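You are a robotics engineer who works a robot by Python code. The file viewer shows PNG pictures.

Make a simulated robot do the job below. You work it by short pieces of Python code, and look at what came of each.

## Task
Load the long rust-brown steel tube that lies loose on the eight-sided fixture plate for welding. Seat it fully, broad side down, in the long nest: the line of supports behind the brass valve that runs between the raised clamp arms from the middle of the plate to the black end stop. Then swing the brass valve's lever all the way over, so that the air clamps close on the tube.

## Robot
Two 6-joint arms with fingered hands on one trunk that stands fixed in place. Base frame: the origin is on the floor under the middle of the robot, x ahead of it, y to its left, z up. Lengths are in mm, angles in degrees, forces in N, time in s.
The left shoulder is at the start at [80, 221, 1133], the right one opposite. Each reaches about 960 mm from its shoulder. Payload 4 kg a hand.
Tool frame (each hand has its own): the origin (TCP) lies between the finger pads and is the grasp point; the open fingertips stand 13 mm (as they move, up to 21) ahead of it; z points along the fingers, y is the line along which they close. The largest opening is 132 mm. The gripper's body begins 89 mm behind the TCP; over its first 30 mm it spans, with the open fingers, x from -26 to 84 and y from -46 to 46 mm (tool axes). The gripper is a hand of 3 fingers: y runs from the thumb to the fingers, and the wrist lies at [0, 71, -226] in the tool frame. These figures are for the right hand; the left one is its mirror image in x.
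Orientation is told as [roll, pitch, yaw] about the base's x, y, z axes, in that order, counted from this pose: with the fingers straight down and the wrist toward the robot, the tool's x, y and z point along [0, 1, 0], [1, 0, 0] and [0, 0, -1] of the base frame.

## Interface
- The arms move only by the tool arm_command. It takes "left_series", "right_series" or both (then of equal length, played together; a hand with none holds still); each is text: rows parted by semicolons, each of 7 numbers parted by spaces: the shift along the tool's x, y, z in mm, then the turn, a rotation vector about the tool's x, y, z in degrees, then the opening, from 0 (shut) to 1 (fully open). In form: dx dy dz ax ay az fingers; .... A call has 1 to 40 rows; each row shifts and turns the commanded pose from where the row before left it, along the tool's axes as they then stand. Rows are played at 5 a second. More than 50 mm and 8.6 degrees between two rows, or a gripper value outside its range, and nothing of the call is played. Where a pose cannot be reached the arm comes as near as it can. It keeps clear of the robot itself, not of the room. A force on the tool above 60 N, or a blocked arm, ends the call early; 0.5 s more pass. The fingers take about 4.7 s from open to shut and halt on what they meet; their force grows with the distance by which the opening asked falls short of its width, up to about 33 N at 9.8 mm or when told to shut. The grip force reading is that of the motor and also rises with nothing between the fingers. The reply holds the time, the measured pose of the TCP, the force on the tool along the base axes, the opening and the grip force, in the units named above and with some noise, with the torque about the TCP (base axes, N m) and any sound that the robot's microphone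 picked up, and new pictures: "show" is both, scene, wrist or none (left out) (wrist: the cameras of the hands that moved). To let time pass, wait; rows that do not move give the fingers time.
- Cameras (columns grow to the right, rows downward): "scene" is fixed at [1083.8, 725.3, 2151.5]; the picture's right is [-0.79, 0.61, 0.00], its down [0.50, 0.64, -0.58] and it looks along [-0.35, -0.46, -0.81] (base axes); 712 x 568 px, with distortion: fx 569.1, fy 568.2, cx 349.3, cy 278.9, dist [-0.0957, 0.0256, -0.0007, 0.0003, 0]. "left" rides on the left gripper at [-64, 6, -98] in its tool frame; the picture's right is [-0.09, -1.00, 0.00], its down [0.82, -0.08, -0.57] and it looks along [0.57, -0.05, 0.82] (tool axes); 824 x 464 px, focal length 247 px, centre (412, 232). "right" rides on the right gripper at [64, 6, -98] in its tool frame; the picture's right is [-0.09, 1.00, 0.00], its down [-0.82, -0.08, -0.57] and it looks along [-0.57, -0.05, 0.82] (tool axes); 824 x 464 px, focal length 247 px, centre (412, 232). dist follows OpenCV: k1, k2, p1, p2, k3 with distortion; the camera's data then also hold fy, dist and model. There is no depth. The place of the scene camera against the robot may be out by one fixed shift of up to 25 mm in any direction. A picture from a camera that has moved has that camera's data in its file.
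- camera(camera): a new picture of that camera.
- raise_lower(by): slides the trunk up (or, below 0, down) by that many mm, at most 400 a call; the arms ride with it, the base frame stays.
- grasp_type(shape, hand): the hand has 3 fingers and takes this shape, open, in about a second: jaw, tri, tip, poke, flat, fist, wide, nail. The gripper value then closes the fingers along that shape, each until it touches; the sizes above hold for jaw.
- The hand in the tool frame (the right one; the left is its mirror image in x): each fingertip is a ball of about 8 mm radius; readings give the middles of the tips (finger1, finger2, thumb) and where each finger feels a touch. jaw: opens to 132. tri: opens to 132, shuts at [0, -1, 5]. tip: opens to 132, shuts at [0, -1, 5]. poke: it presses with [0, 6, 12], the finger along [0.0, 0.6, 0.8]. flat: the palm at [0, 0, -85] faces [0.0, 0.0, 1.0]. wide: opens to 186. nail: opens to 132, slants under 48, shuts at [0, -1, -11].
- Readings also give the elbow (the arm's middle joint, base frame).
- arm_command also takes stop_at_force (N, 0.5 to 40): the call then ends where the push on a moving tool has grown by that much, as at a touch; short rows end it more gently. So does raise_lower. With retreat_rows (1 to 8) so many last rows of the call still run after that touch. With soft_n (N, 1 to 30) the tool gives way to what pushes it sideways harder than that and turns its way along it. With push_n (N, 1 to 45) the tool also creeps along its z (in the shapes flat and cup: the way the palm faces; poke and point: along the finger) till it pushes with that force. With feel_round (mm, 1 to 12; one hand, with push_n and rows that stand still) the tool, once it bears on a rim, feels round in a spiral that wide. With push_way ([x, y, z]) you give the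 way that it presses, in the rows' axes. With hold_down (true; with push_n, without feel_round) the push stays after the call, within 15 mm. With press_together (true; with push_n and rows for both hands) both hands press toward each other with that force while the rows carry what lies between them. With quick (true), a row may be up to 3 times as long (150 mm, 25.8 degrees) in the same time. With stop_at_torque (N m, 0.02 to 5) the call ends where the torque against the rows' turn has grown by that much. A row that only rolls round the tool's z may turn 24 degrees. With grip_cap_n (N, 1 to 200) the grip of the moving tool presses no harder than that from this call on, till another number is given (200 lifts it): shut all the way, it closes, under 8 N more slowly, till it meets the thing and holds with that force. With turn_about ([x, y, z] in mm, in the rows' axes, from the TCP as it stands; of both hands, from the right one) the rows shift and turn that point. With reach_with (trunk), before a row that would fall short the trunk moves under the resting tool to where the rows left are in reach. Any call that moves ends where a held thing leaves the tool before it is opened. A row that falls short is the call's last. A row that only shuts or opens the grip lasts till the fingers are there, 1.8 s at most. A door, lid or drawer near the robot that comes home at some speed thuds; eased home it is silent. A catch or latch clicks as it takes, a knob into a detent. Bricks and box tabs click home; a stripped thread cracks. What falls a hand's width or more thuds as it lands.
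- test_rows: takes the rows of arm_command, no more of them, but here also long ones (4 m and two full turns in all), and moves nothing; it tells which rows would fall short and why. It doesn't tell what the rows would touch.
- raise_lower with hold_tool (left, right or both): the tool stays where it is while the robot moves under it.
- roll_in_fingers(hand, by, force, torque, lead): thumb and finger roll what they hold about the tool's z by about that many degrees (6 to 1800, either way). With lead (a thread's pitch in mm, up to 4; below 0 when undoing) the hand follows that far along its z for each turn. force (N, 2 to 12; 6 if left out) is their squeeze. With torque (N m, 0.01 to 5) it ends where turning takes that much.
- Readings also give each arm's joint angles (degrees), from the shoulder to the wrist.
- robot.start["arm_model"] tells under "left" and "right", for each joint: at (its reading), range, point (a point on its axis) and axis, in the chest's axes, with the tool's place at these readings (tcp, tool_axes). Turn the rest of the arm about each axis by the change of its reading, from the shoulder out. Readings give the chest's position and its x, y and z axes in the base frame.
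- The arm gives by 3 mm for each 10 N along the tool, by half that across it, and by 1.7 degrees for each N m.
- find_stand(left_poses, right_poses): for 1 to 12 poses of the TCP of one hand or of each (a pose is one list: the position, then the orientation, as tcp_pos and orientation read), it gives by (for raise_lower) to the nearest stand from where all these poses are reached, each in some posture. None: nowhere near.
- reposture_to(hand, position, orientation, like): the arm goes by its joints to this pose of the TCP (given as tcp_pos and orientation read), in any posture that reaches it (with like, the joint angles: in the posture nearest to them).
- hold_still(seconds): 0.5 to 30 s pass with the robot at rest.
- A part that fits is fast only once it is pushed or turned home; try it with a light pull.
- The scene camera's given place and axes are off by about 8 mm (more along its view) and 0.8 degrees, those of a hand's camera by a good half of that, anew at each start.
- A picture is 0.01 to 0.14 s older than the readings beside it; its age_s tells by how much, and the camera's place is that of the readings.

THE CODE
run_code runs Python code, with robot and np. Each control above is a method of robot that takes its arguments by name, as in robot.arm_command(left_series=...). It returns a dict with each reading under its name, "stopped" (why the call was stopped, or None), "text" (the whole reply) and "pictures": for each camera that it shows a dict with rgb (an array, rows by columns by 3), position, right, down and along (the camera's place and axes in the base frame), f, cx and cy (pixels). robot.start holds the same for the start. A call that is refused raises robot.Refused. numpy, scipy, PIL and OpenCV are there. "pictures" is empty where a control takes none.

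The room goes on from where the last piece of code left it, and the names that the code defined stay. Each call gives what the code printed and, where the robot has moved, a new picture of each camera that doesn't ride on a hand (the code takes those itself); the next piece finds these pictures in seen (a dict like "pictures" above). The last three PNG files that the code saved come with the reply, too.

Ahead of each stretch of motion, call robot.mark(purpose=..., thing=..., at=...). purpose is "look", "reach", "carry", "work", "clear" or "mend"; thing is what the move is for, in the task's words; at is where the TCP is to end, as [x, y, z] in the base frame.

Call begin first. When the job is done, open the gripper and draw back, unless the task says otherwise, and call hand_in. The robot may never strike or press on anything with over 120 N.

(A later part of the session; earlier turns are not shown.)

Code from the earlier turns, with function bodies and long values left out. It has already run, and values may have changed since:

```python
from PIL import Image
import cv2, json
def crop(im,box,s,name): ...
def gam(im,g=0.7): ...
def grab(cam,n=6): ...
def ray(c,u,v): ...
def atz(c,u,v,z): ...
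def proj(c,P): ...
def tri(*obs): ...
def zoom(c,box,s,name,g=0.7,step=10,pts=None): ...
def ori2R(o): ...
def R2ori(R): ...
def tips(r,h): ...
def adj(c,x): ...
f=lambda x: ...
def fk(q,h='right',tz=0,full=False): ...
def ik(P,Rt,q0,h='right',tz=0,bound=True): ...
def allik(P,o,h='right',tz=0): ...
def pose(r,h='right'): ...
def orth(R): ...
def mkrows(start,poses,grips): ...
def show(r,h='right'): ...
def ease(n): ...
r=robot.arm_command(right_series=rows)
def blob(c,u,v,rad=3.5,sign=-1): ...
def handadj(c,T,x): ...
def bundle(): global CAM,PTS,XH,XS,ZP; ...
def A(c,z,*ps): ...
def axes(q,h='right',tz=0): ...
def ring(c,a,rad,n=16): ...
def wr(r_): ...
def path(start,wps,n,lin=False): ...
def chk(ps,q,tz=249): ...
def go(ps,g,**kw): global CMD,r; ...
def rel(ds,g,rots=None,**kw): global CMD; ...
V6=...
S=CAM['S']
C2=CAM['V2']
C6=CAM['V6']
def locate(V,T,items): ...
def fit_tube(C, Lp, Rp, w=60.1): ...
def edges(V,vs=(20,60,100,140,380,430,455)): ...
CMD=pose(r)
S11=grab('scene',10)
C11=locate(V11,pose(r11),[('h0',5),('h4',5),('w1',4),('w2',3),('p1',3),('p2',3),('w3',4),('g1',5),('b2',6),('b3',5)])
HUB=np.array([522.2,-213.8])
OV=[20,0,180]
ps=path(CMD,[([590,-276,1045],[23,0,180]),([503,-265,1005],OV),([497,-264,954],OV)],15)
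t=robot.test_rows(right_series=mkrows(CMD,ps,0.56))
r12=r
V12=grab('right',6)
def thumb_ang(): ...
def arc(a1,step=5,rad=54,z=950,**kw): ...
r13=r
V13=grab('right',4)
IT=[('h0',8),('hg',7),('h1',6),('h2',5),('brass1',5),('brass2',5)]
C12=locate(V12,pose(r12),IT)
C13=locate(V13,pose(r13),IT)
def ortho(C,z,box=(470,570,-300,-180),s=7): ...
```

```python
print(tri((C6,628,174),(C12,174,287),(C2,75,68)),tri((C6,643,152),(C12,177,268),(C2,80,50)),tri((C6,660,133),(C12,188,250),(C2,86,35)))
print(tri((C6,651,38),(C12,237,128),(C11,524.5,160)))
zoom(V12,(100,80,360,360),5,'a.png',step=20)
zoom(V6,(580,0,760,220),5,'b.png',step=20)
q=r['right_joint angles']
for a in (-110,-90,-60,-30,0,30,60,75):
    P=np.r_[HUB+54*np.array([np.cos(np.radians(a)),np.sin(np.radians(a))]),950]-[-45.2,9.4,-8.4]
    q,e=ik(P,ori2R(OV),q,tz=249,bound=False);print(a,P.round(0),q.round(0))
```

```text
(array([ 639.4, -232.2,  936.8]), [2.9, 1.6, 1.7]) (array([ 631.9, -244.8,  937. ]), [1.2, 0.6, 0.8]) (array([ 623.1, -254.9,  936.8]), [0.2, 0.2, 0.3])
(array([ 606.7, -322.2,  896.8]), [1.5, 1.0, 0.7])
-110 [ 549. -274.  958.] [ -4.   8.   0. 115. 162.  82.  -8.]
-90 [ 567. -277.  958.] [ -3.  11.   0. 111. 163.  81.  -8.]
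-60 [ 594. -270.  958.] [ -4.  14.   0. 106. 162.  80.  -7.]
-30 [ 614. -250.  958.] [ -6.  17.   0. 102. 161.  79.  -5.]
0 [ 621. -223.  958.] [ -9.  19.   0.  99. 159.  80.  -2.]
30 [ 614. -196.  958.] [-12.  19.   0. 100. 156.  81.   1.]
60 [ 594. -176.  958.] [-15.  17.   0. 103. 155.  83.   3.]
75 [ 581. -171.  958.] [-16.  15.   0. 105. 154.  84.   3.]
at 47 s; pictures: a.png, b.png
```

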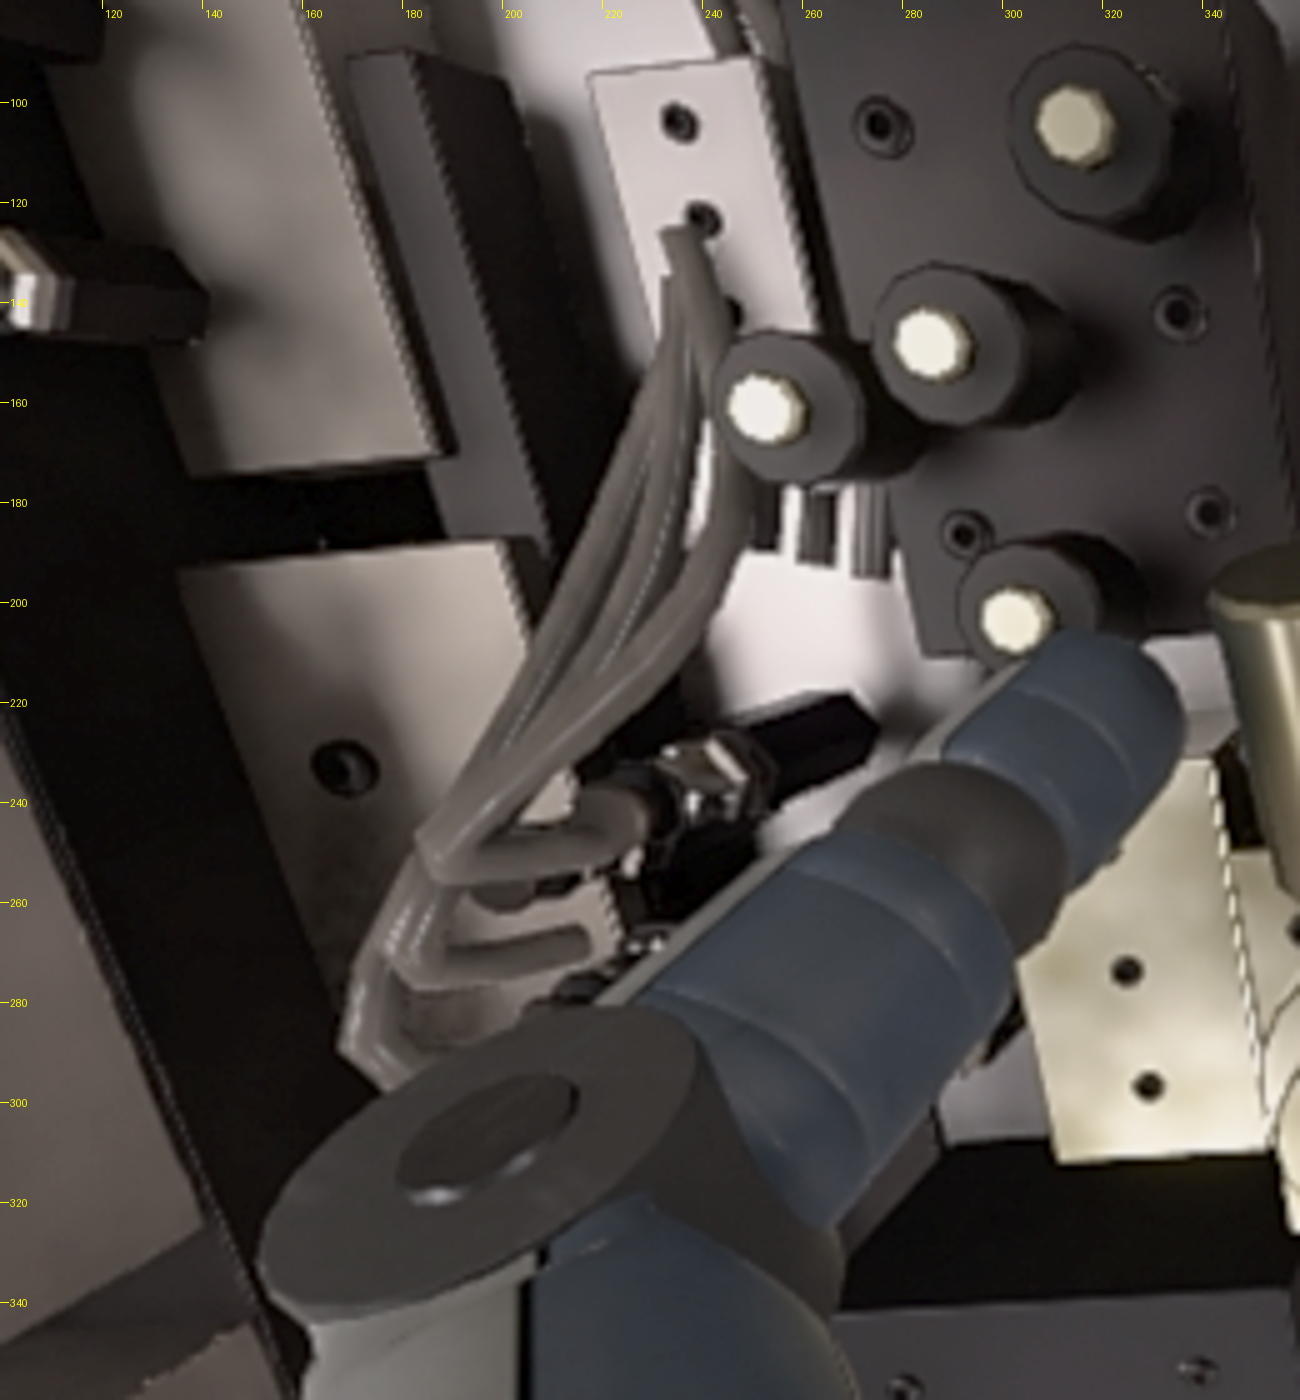

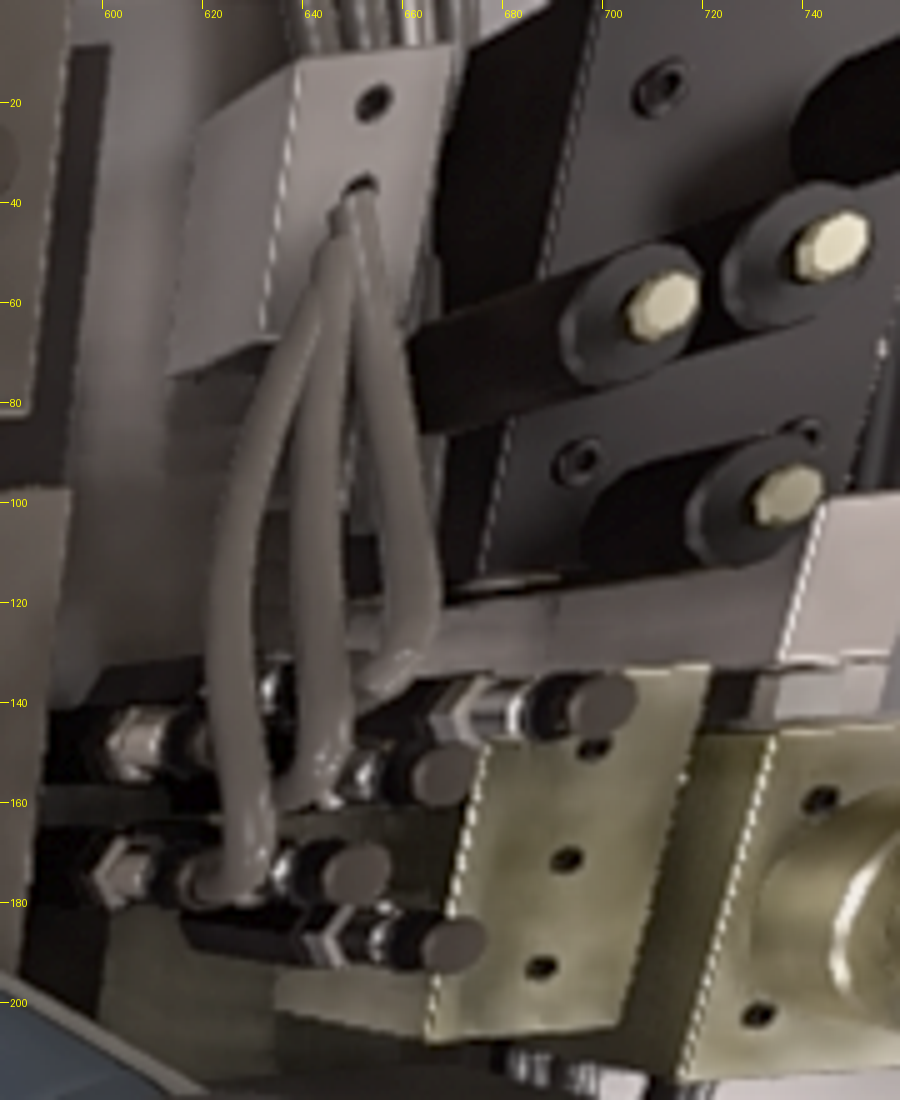

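```python
def f2_ang():
    t=tips(r,'right')[1]; d=t[:2]-HUB; return np.degrees(np.arctan2(d[1],d[0])),np.linalg.norm(d),t[2]
thumb_ang=f2_ang
robot.mark(purpose='work',thing="brass valve's lever",at=[620,-238,958])
tgt=np.r_[HUB+54*np.array([np.cos(np.radians(-114)),np.sin(np.radians(-114))]),950]; d=tgt-tips(r,'right')[1]
rel([d*w for w in (.15,.3,.3,.17,.08)],0.56); print(f2_ang())
arc(-80,step=4,stop_at_force=12); r14=r
V14=grab('right',4); zoom(V14,(0,0,824,464),2,'a.png',step=50,g=0.9)
```

```text
stopped None t 48.9
   right_tcp_pos [542.1, -274.5, 960.3]
   right_orientation [20.0, 0.0, 180.0]
   right_ft_force [0.0, 1.0, 0.0]
   right_moment [-0.05, -0.01, 0.01]
   right_finger_gap 73.5
   right_grasp_force 0.1
   right_shape jaw
   right_fingertips [[11.9, 44.5, 5.6], [-11.7, 45.2, 4.8], [-0.7, -45.8, 4.2]]
   right_joint angles [-3.5, 6.9, 0.0, 116.6, 162.4, 82.7, -8.1]
   right_elbow [163.6, -217.4, 1015.6]
   right joints allow a turn about the tool's z of [90.0, 0.0]
   chest position [3.6, 1.2, 1382.7]
(np.float64(-116.23053507603714), np.float64(57.24189463121742), np.float64(951.7878397433172))
stopped None t 51.3
   right_tcp_pos [574.8, -275.1, 956.4]
   right_orientation [19.9, 0.0, -179.9]
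   right_ft_force [-5.1, 0.1, -1.1]
   right_moment [-0.06, -0.04, 0.07]
   right_finger_gap 73.2
   right_grasp_force 0.0
   right_shape jaw
   right_fingertips [[11.9, 44.5, 5.6], [-11.7, 45.2, 4.8], [-0.7, -45.8, 4.2]]
   right_touch [None, [-12.0, 40.1, 3.2], None]
   right_joint angles [-3.1, 11.3, 0.0, 110.3, 162.7, 81.0, -8.0]
   right_elbow [193.8, -215.9, 1022.8]
   right joints allow a turn about the tool's z of [100.0, 0.0]
   chest position [3.2, 1.0, 1382.7]
(np.float64(-81.92007583277169), np.float64(52.532849179660225), np.float64(947.9041762528573))
['time_s: 51.3']
at 51 s; pictures: scene, a.png
```

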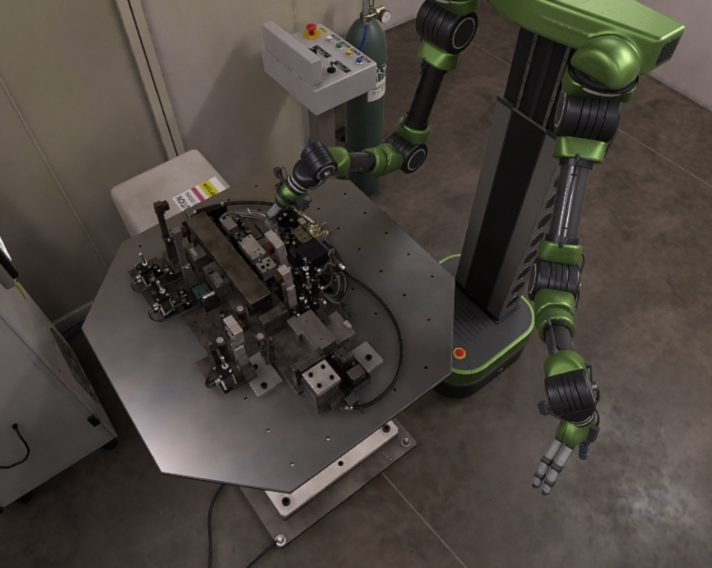

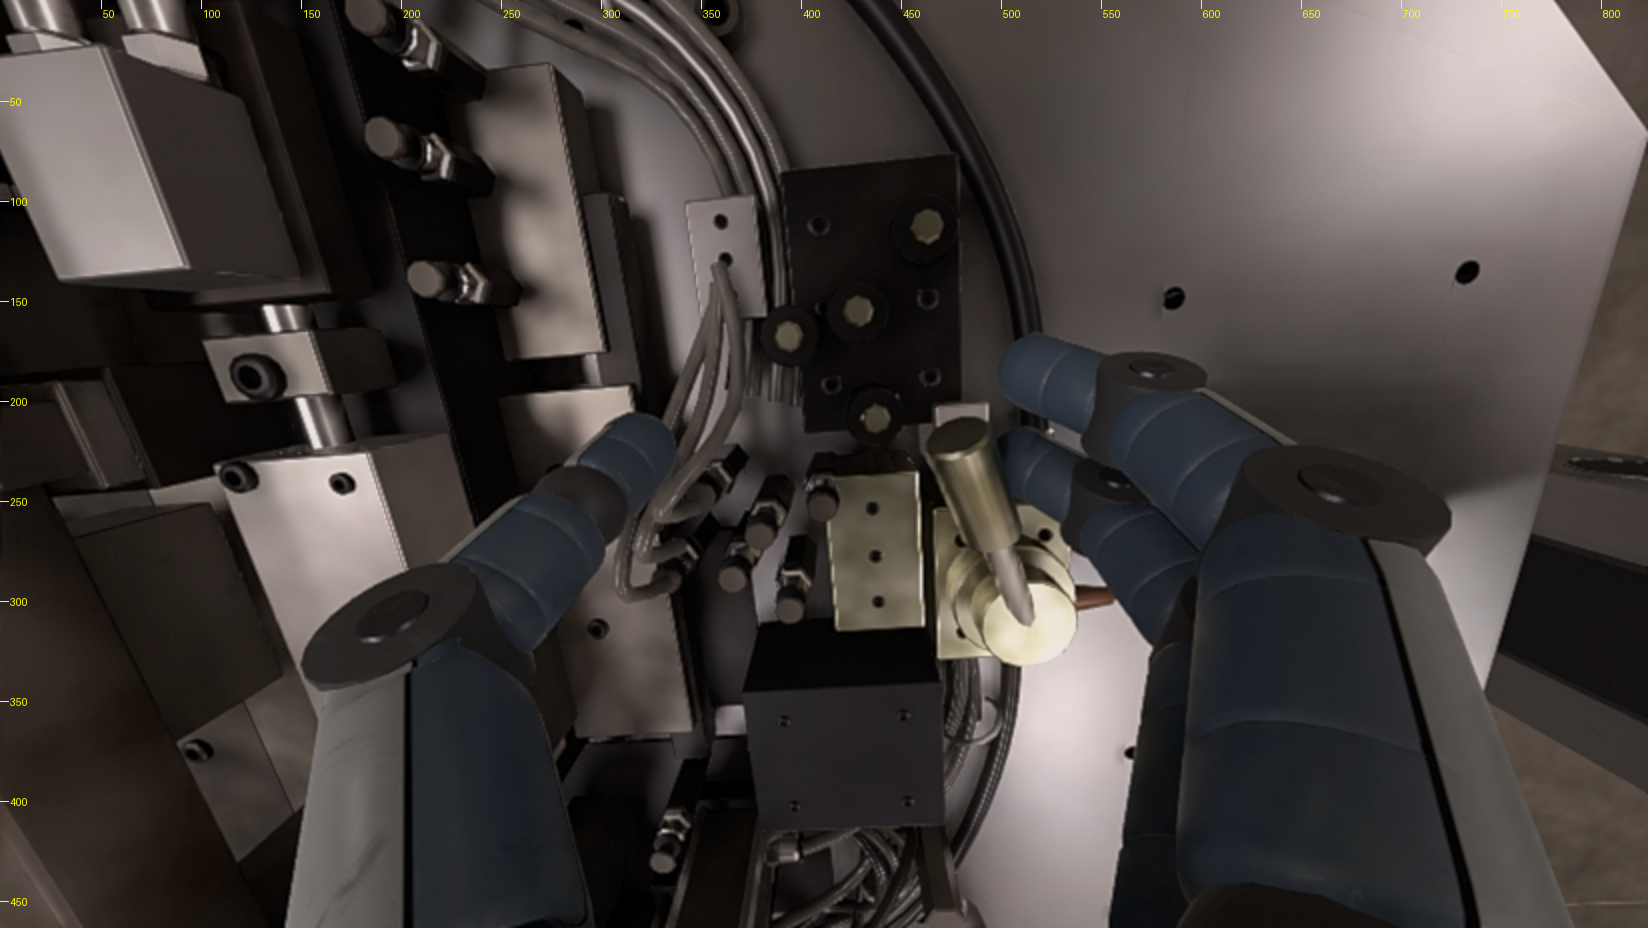

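```python
arc(0,step=5,rad=54,z=950.5,stop_at_force=10); r15=r
V15=grab('right',4); zoom(V15,(0,0,824,464),2,'a.png',step=50,g=0.8)
S15=grab('scene',6); zoom(S15,(130,150,370,390),5,'b.png')
```

```text
stopped stopped in row 14 (right hand): the force on the tool changed by as much as was asked; the commanded pose now lies on the row's line, as far along as the tool got t 54.9
   right_tcp_pos [617.9, -246.6, 959.2]
   right_orientation [20.6, -0.4, -178.9]
   right_ft_force [-2.6, -4.6, 1.0]
   right_moment [-0.02, 0.09, 0.28]
   right_finger_gap 73.5
   right_grasp_force 0.2
   right_shape jaw
   right_fingertips [[11.9, 44.5, 5.6], [-11.7, 45.2, 4.8], [-0.7, -45.8, 4.2]]
   right_touch [None, [-16.9, 45.0, 1.4], None]
   right_joint angles [-6.3, 17.8, 0.0, 101.5, 160.6, 79.6, -5.7]
   right_elbow [228.7, -204.0, 1037.4]
   right joints allow a turn about the tool's z of [100.0, 0.0]
   chest position [3.5, 1.4, 1382.7]
(np.float64(-25.897209412225536), np.float64(55.8833700759767), np.float64(950.9061297182702))
['time_s: 54.9', "stopped in row 14 (right hand): the force on the tool changed by as much as was asked; the commanded pose now lies on the row's line, as far along as the tool got"]
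at 55 s; pictures: scene, a.png, b.png
```

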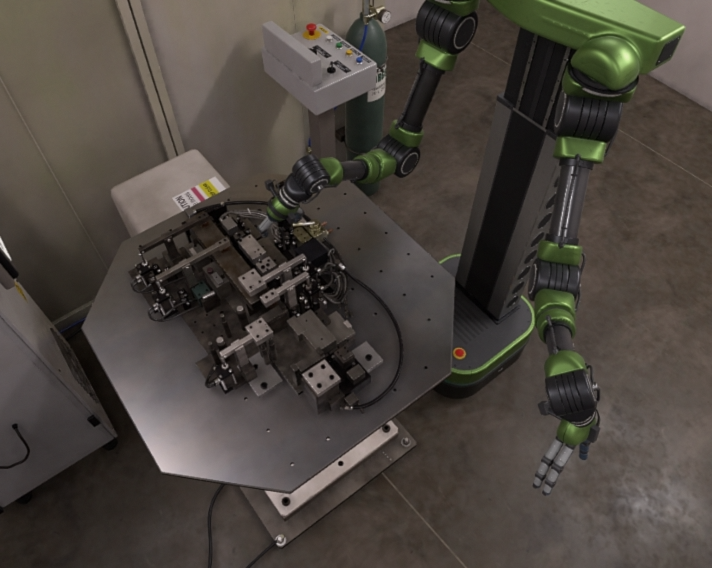

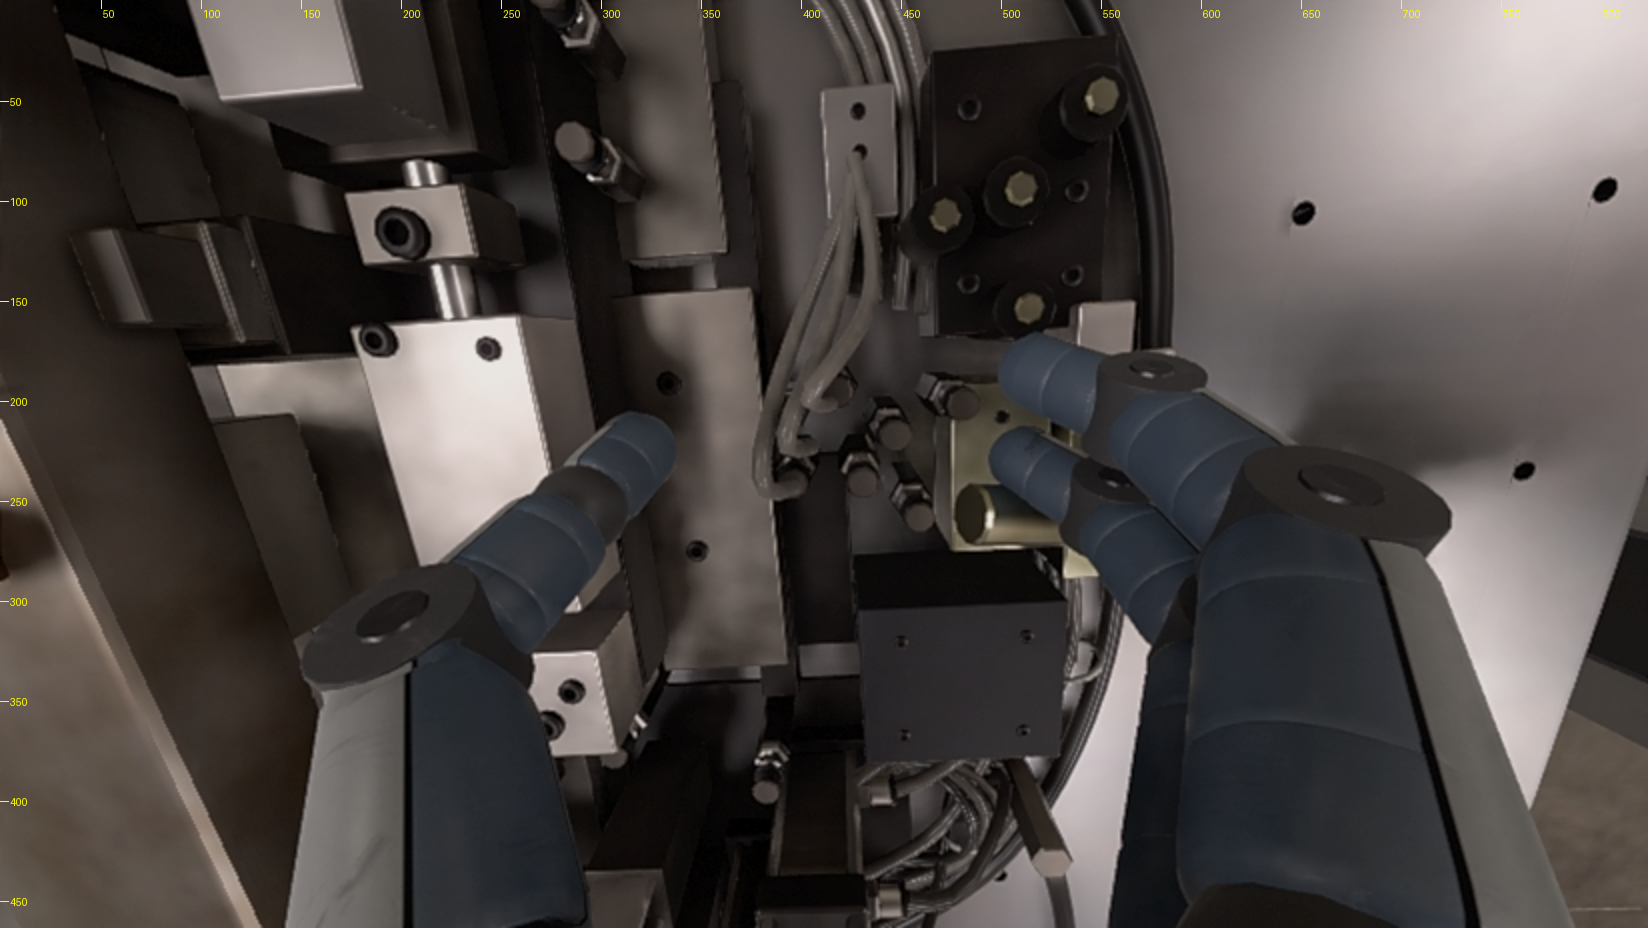

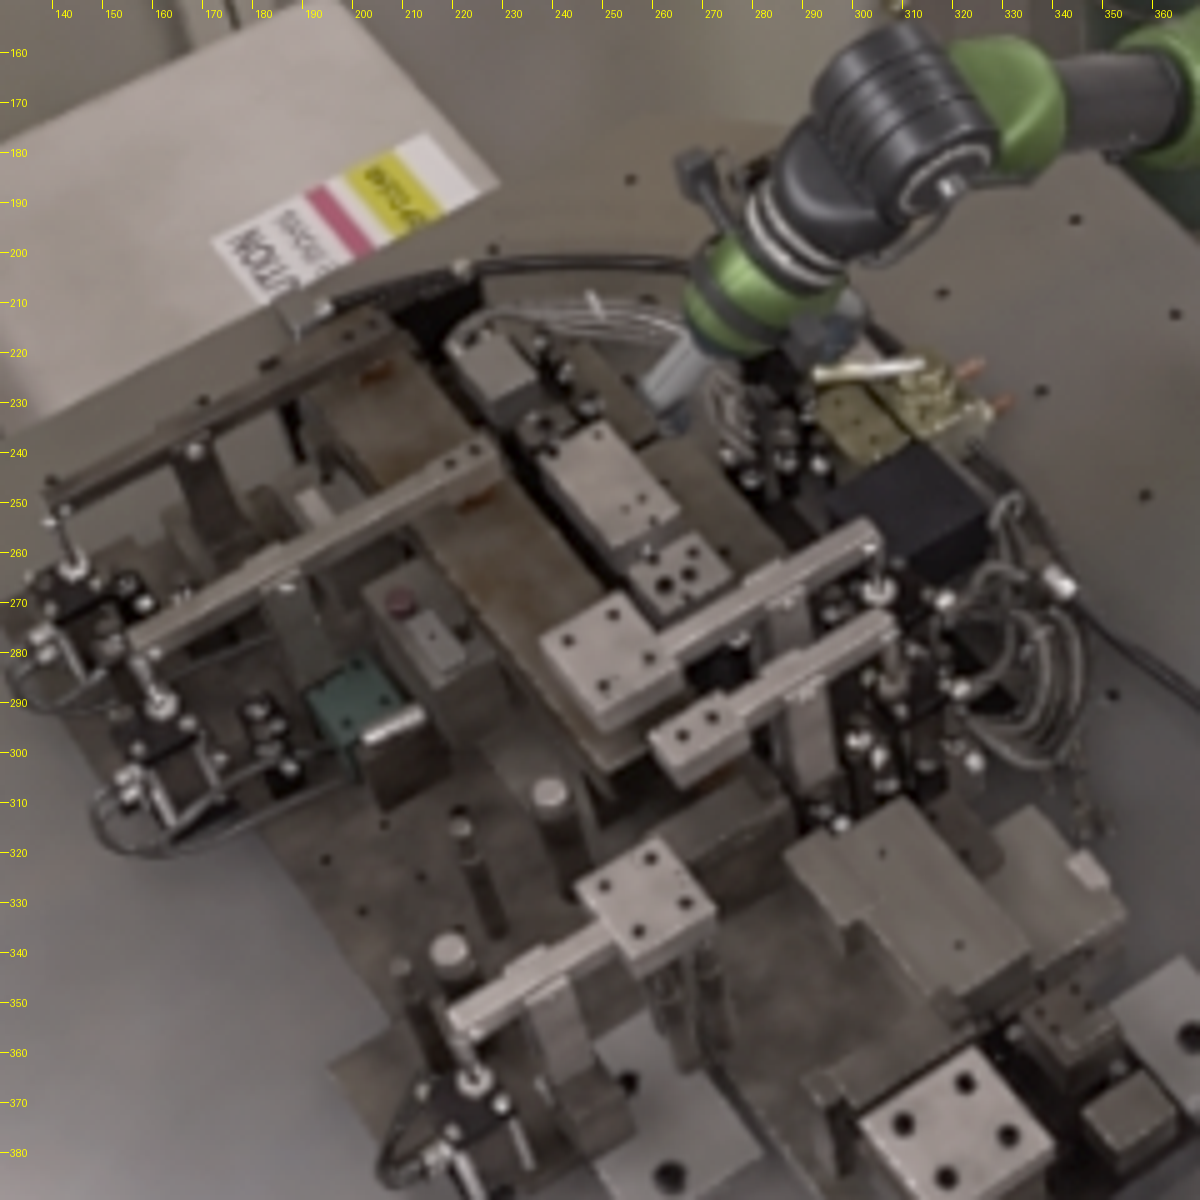

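```python
C15=locate(V15,pose(r15),[('h0',8),('hg',7),('brass3',5),('w3',8),('g1',7),('b3',9)])
def lever(C,uv):
    t=atz(C,*uv,957); return t.round(1),np.degrees(np.arctan2(t[1]+214.3,t[0]-522.3)).round(1),np.hypot(t[1]+214.3,t[0]-522.3).round(1)
print(lever(C12,(358,194)),lever(C15,(485.5,256)),tri((C15,485.5,256),(S,292.5,224.5)))
zoom(V15,(460,200,570,300),10,'a.png');zoom(S15,(280,205,335,245),20,'b.png')
```

```text
cam corr [ 0.34 -0.53  1.14  0.07 -0.03  0.08] res [0.2 8.2 0.6 0.2 0.3 0.3]
(array([ 520.5, -279.2,  957. ]), np.float64(-91.6), np.float64(64.9)) (array([ 586.3, -227.3,  957. ]), np.float64(-11.5), np.float64(65.3)) (array([ 585.1, -226.9,  956.9]), [1.2, 1.2])
at 55 s; pictures: a.png, b.png
```

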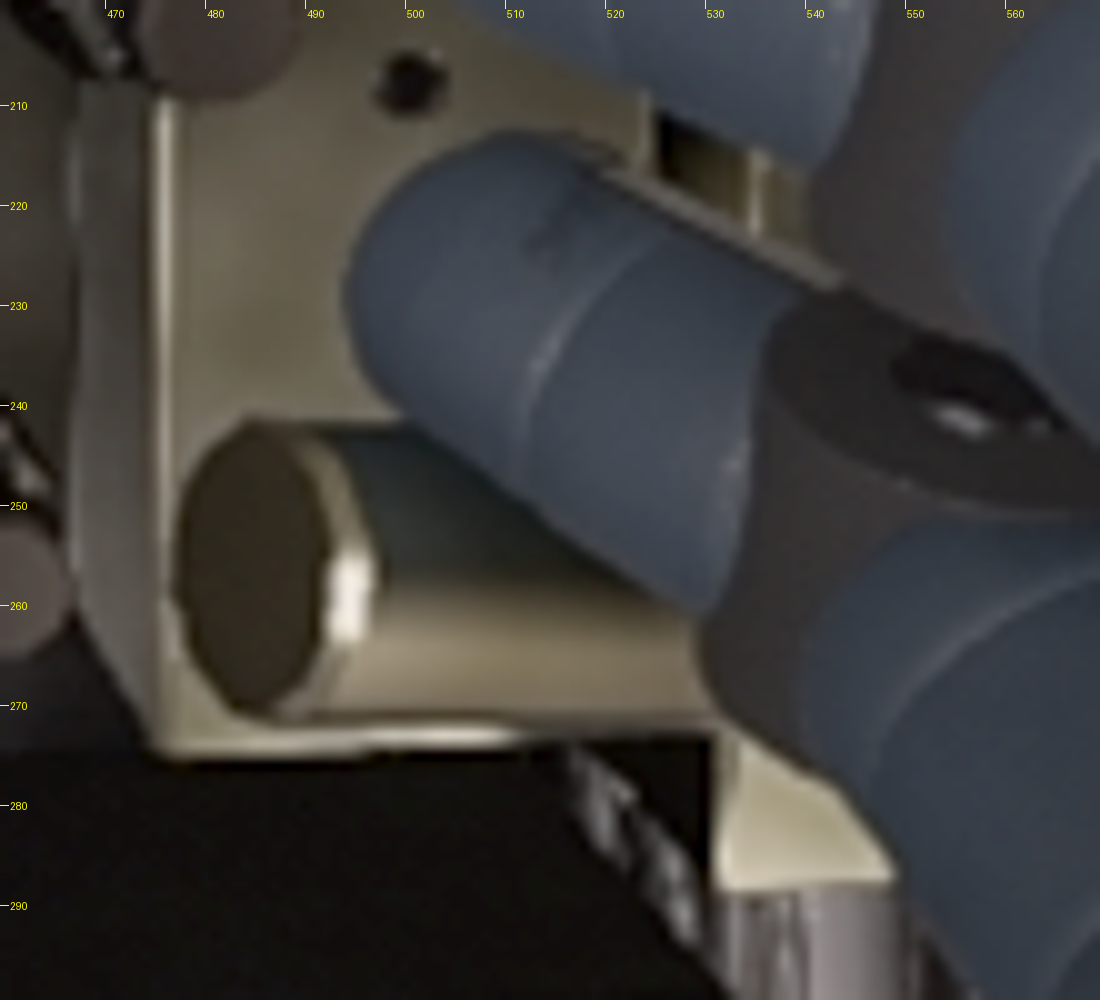

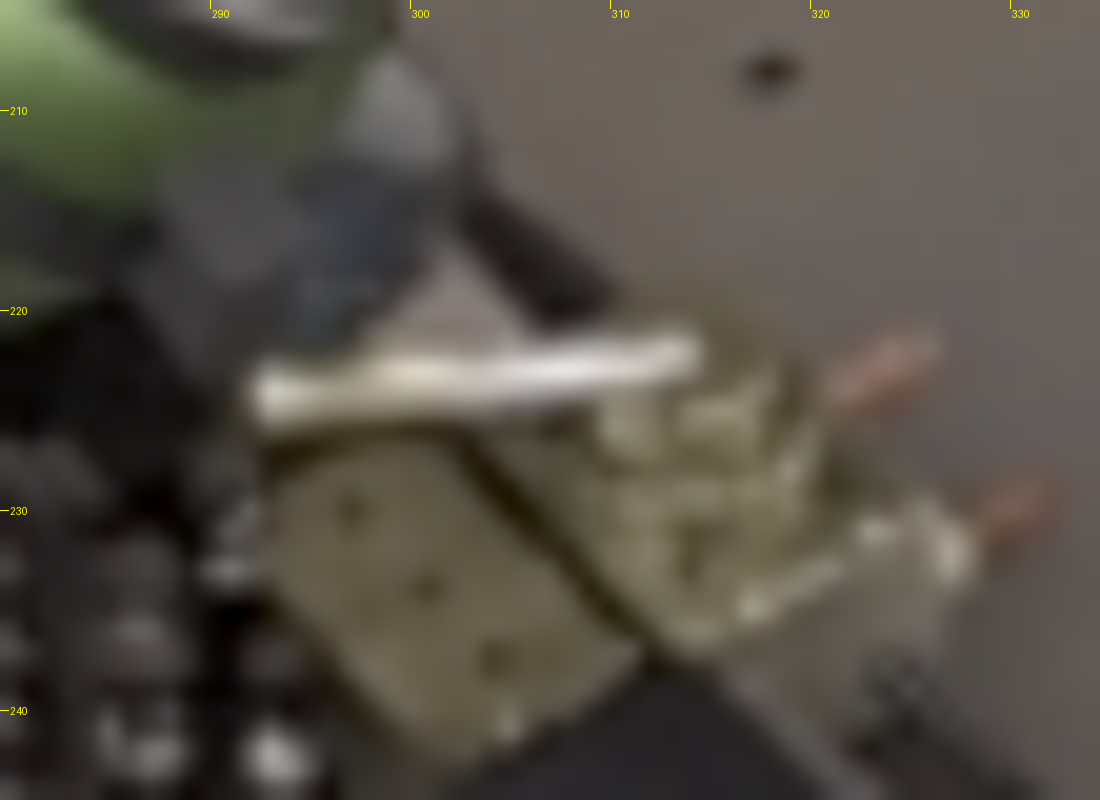

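```python
robot.mark(purpose='work',thing="brass valve's lever",at=[621,-236,958])
arc(-2,step=2,rad=55,z=950.5,stop_at_force=10); r16=r
V16=grab('right',4); C16=locate(V16,pose(r16),[('h0',8),('w3',8),('g1',7),('b3',9)]); zoom(V16,(460,200,570,300),10,'a.png')
```

```text
stopped stopped in row 6 (right hand): the force on the tool changed by as much as was asked; the commanded pose now lies on the row's line, as far along as the tool got t 56.5
   right_tcp_pos [619.4, -246.8, 959.8]
   right_orientation [20.5, -0.4, -178.7]
   right_ft_force [-4.5, -5.9, 1.7]
   right_moment [-0.01, 0.14, 0.36]
   right_finger_gap 73.6
   right_grasp_force 0.0
   right_shape jaw
   right_fingertips [[11.9, 44.5, 5.6], [-11.7, 45.2, 4.8], [-0.7, -45.8, 4.2]]
   right_touch [None, [-16.7, 46.4, 1.0], None]
   right_joint angles [-6.3, 18.0, 0.0, 101.3, 160.8, 79.5, -5.8]
   right_elbow [231.0, -202.1, 1038.8]
   right joints allow a turn about the tool's z of [100.0, 0.0]
   chest position [3.4, 0.7, 1382.7]
(np.float64(-25.564311318770166), np.float64(57.35747411314412), np.float64(951.5223095127244))
['time_s: 56.5', "stopped in row 6 (right hand): the force on the tool changed by as much as was asked; the commanded pose now lies on the row's line, as far along as the tool got"]
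cam corr [-1.09 -0.44  0.01  0.02 -0.01 -0.02] res [0.1 0.2 0.4 0.3]
at 56 s; pictures: scene, a.png
```

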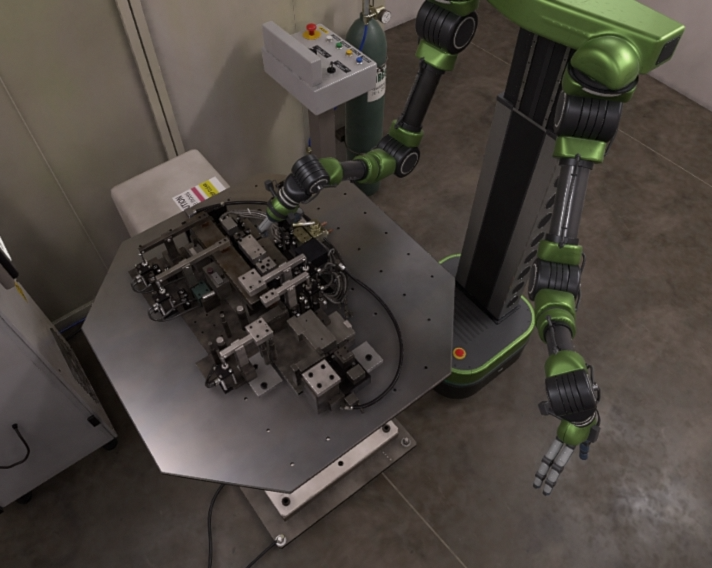

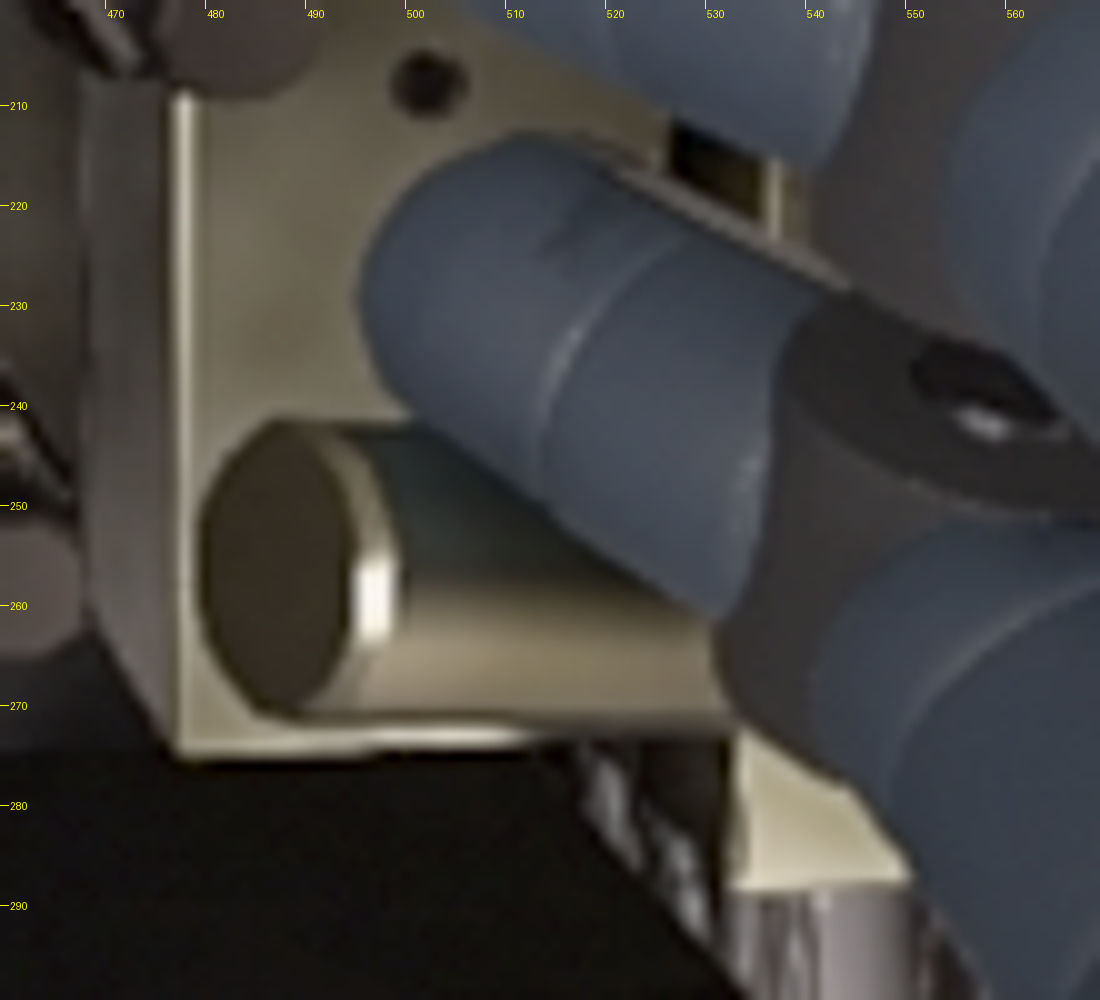

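```python
robot.mark(purpose='clear',thing="brass valve's lever",at=[500,-275,1150])
CMD=pose(r)
ps=path(CMD,[(CMD[0]+[-3,-10,10],[20.5,0,180.5]),(CMD[0]+[-12,-18,55],[22,0,180]),([500,-275,1150],[26,0,180])],13)
chk(ps[::3],r['right_joint angles'])
t=robot.test_rows(right_series=mkrows(CMD,ps,0.56)); print(t['text'])
assert 'every row is in reach' in t['text']
go(ps,[0.56]*4+list(np.linspace(.56,1,10)[1:])); r17=r
V17=grab('right',6); zoom(V17,(0,0,824,464),2,'a.png',step=50,g=0.75)
S17=grab('scene',12); zoom(S17,(130,180,350,370),6.5,'b.png')
zoom(S11,(130,180,350,370),6.5,'c.png')
```

```text
[ 617. -255.  967.] [  21.   -0. -179.] [ -5.  18.   0. 102. 161.  80.  -6.] 0.0
[ 607. -265. 1015.] [  22.   -0. -180.] [ -5.  20.   0. 108. 160.  87.  -9.] 0.0
[ 581. -271. 1071.] [ 24.   0. 180.] [ -5.  22.   0. 116. 158.  96. -14.] 0.0
[ 538. -274. 1120.] [ 25.   0. 180.] [ -6.  23.   0. 126. 156. 106. -19.] 0.0
[ 500. -275. 1150.] [ 26.   0. 180.] [ -7.  23.   0. 134. 153. 113. -23.] 0.0
every row is in reach
right fingertips at the last pose, as now bent (base frame): [[453.0, -283.0, 1149.0], [454.0, -262.0, 1138.0], [544.0, -274.0, 1145.0]]
stopped None t 59.7
   right_tcp_pos [500.6, -270.2, 1148.7]
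   right_orientation [25.2, 0.5, 178.9]
   right_ft_force [-0.7, 0.9, 0.4]
   right_moment [-0.02, -0.02, -0.02]
   right_finger_gap 131.6
   right_grasp_force 0.0
   right_shape jaw
   right_fingertips [[11.8, 73.9, 4.9], [-12.6, 74.6, 6.2], [0.2, -75.1, 4.9]]
   right_joint angles [-7.6, 23.1, 0.0, 134.1, 152.7, 113.8, -21.6]
   right_elbow [258.6, -198.1, 1054.0]
   right joints allow a turn about the tool's z of [80.0, 0.0]
   chest position [4.0, 1.4, 1382.7]
at 60 s; pictures: scene, a.png, b.png, c.png
```

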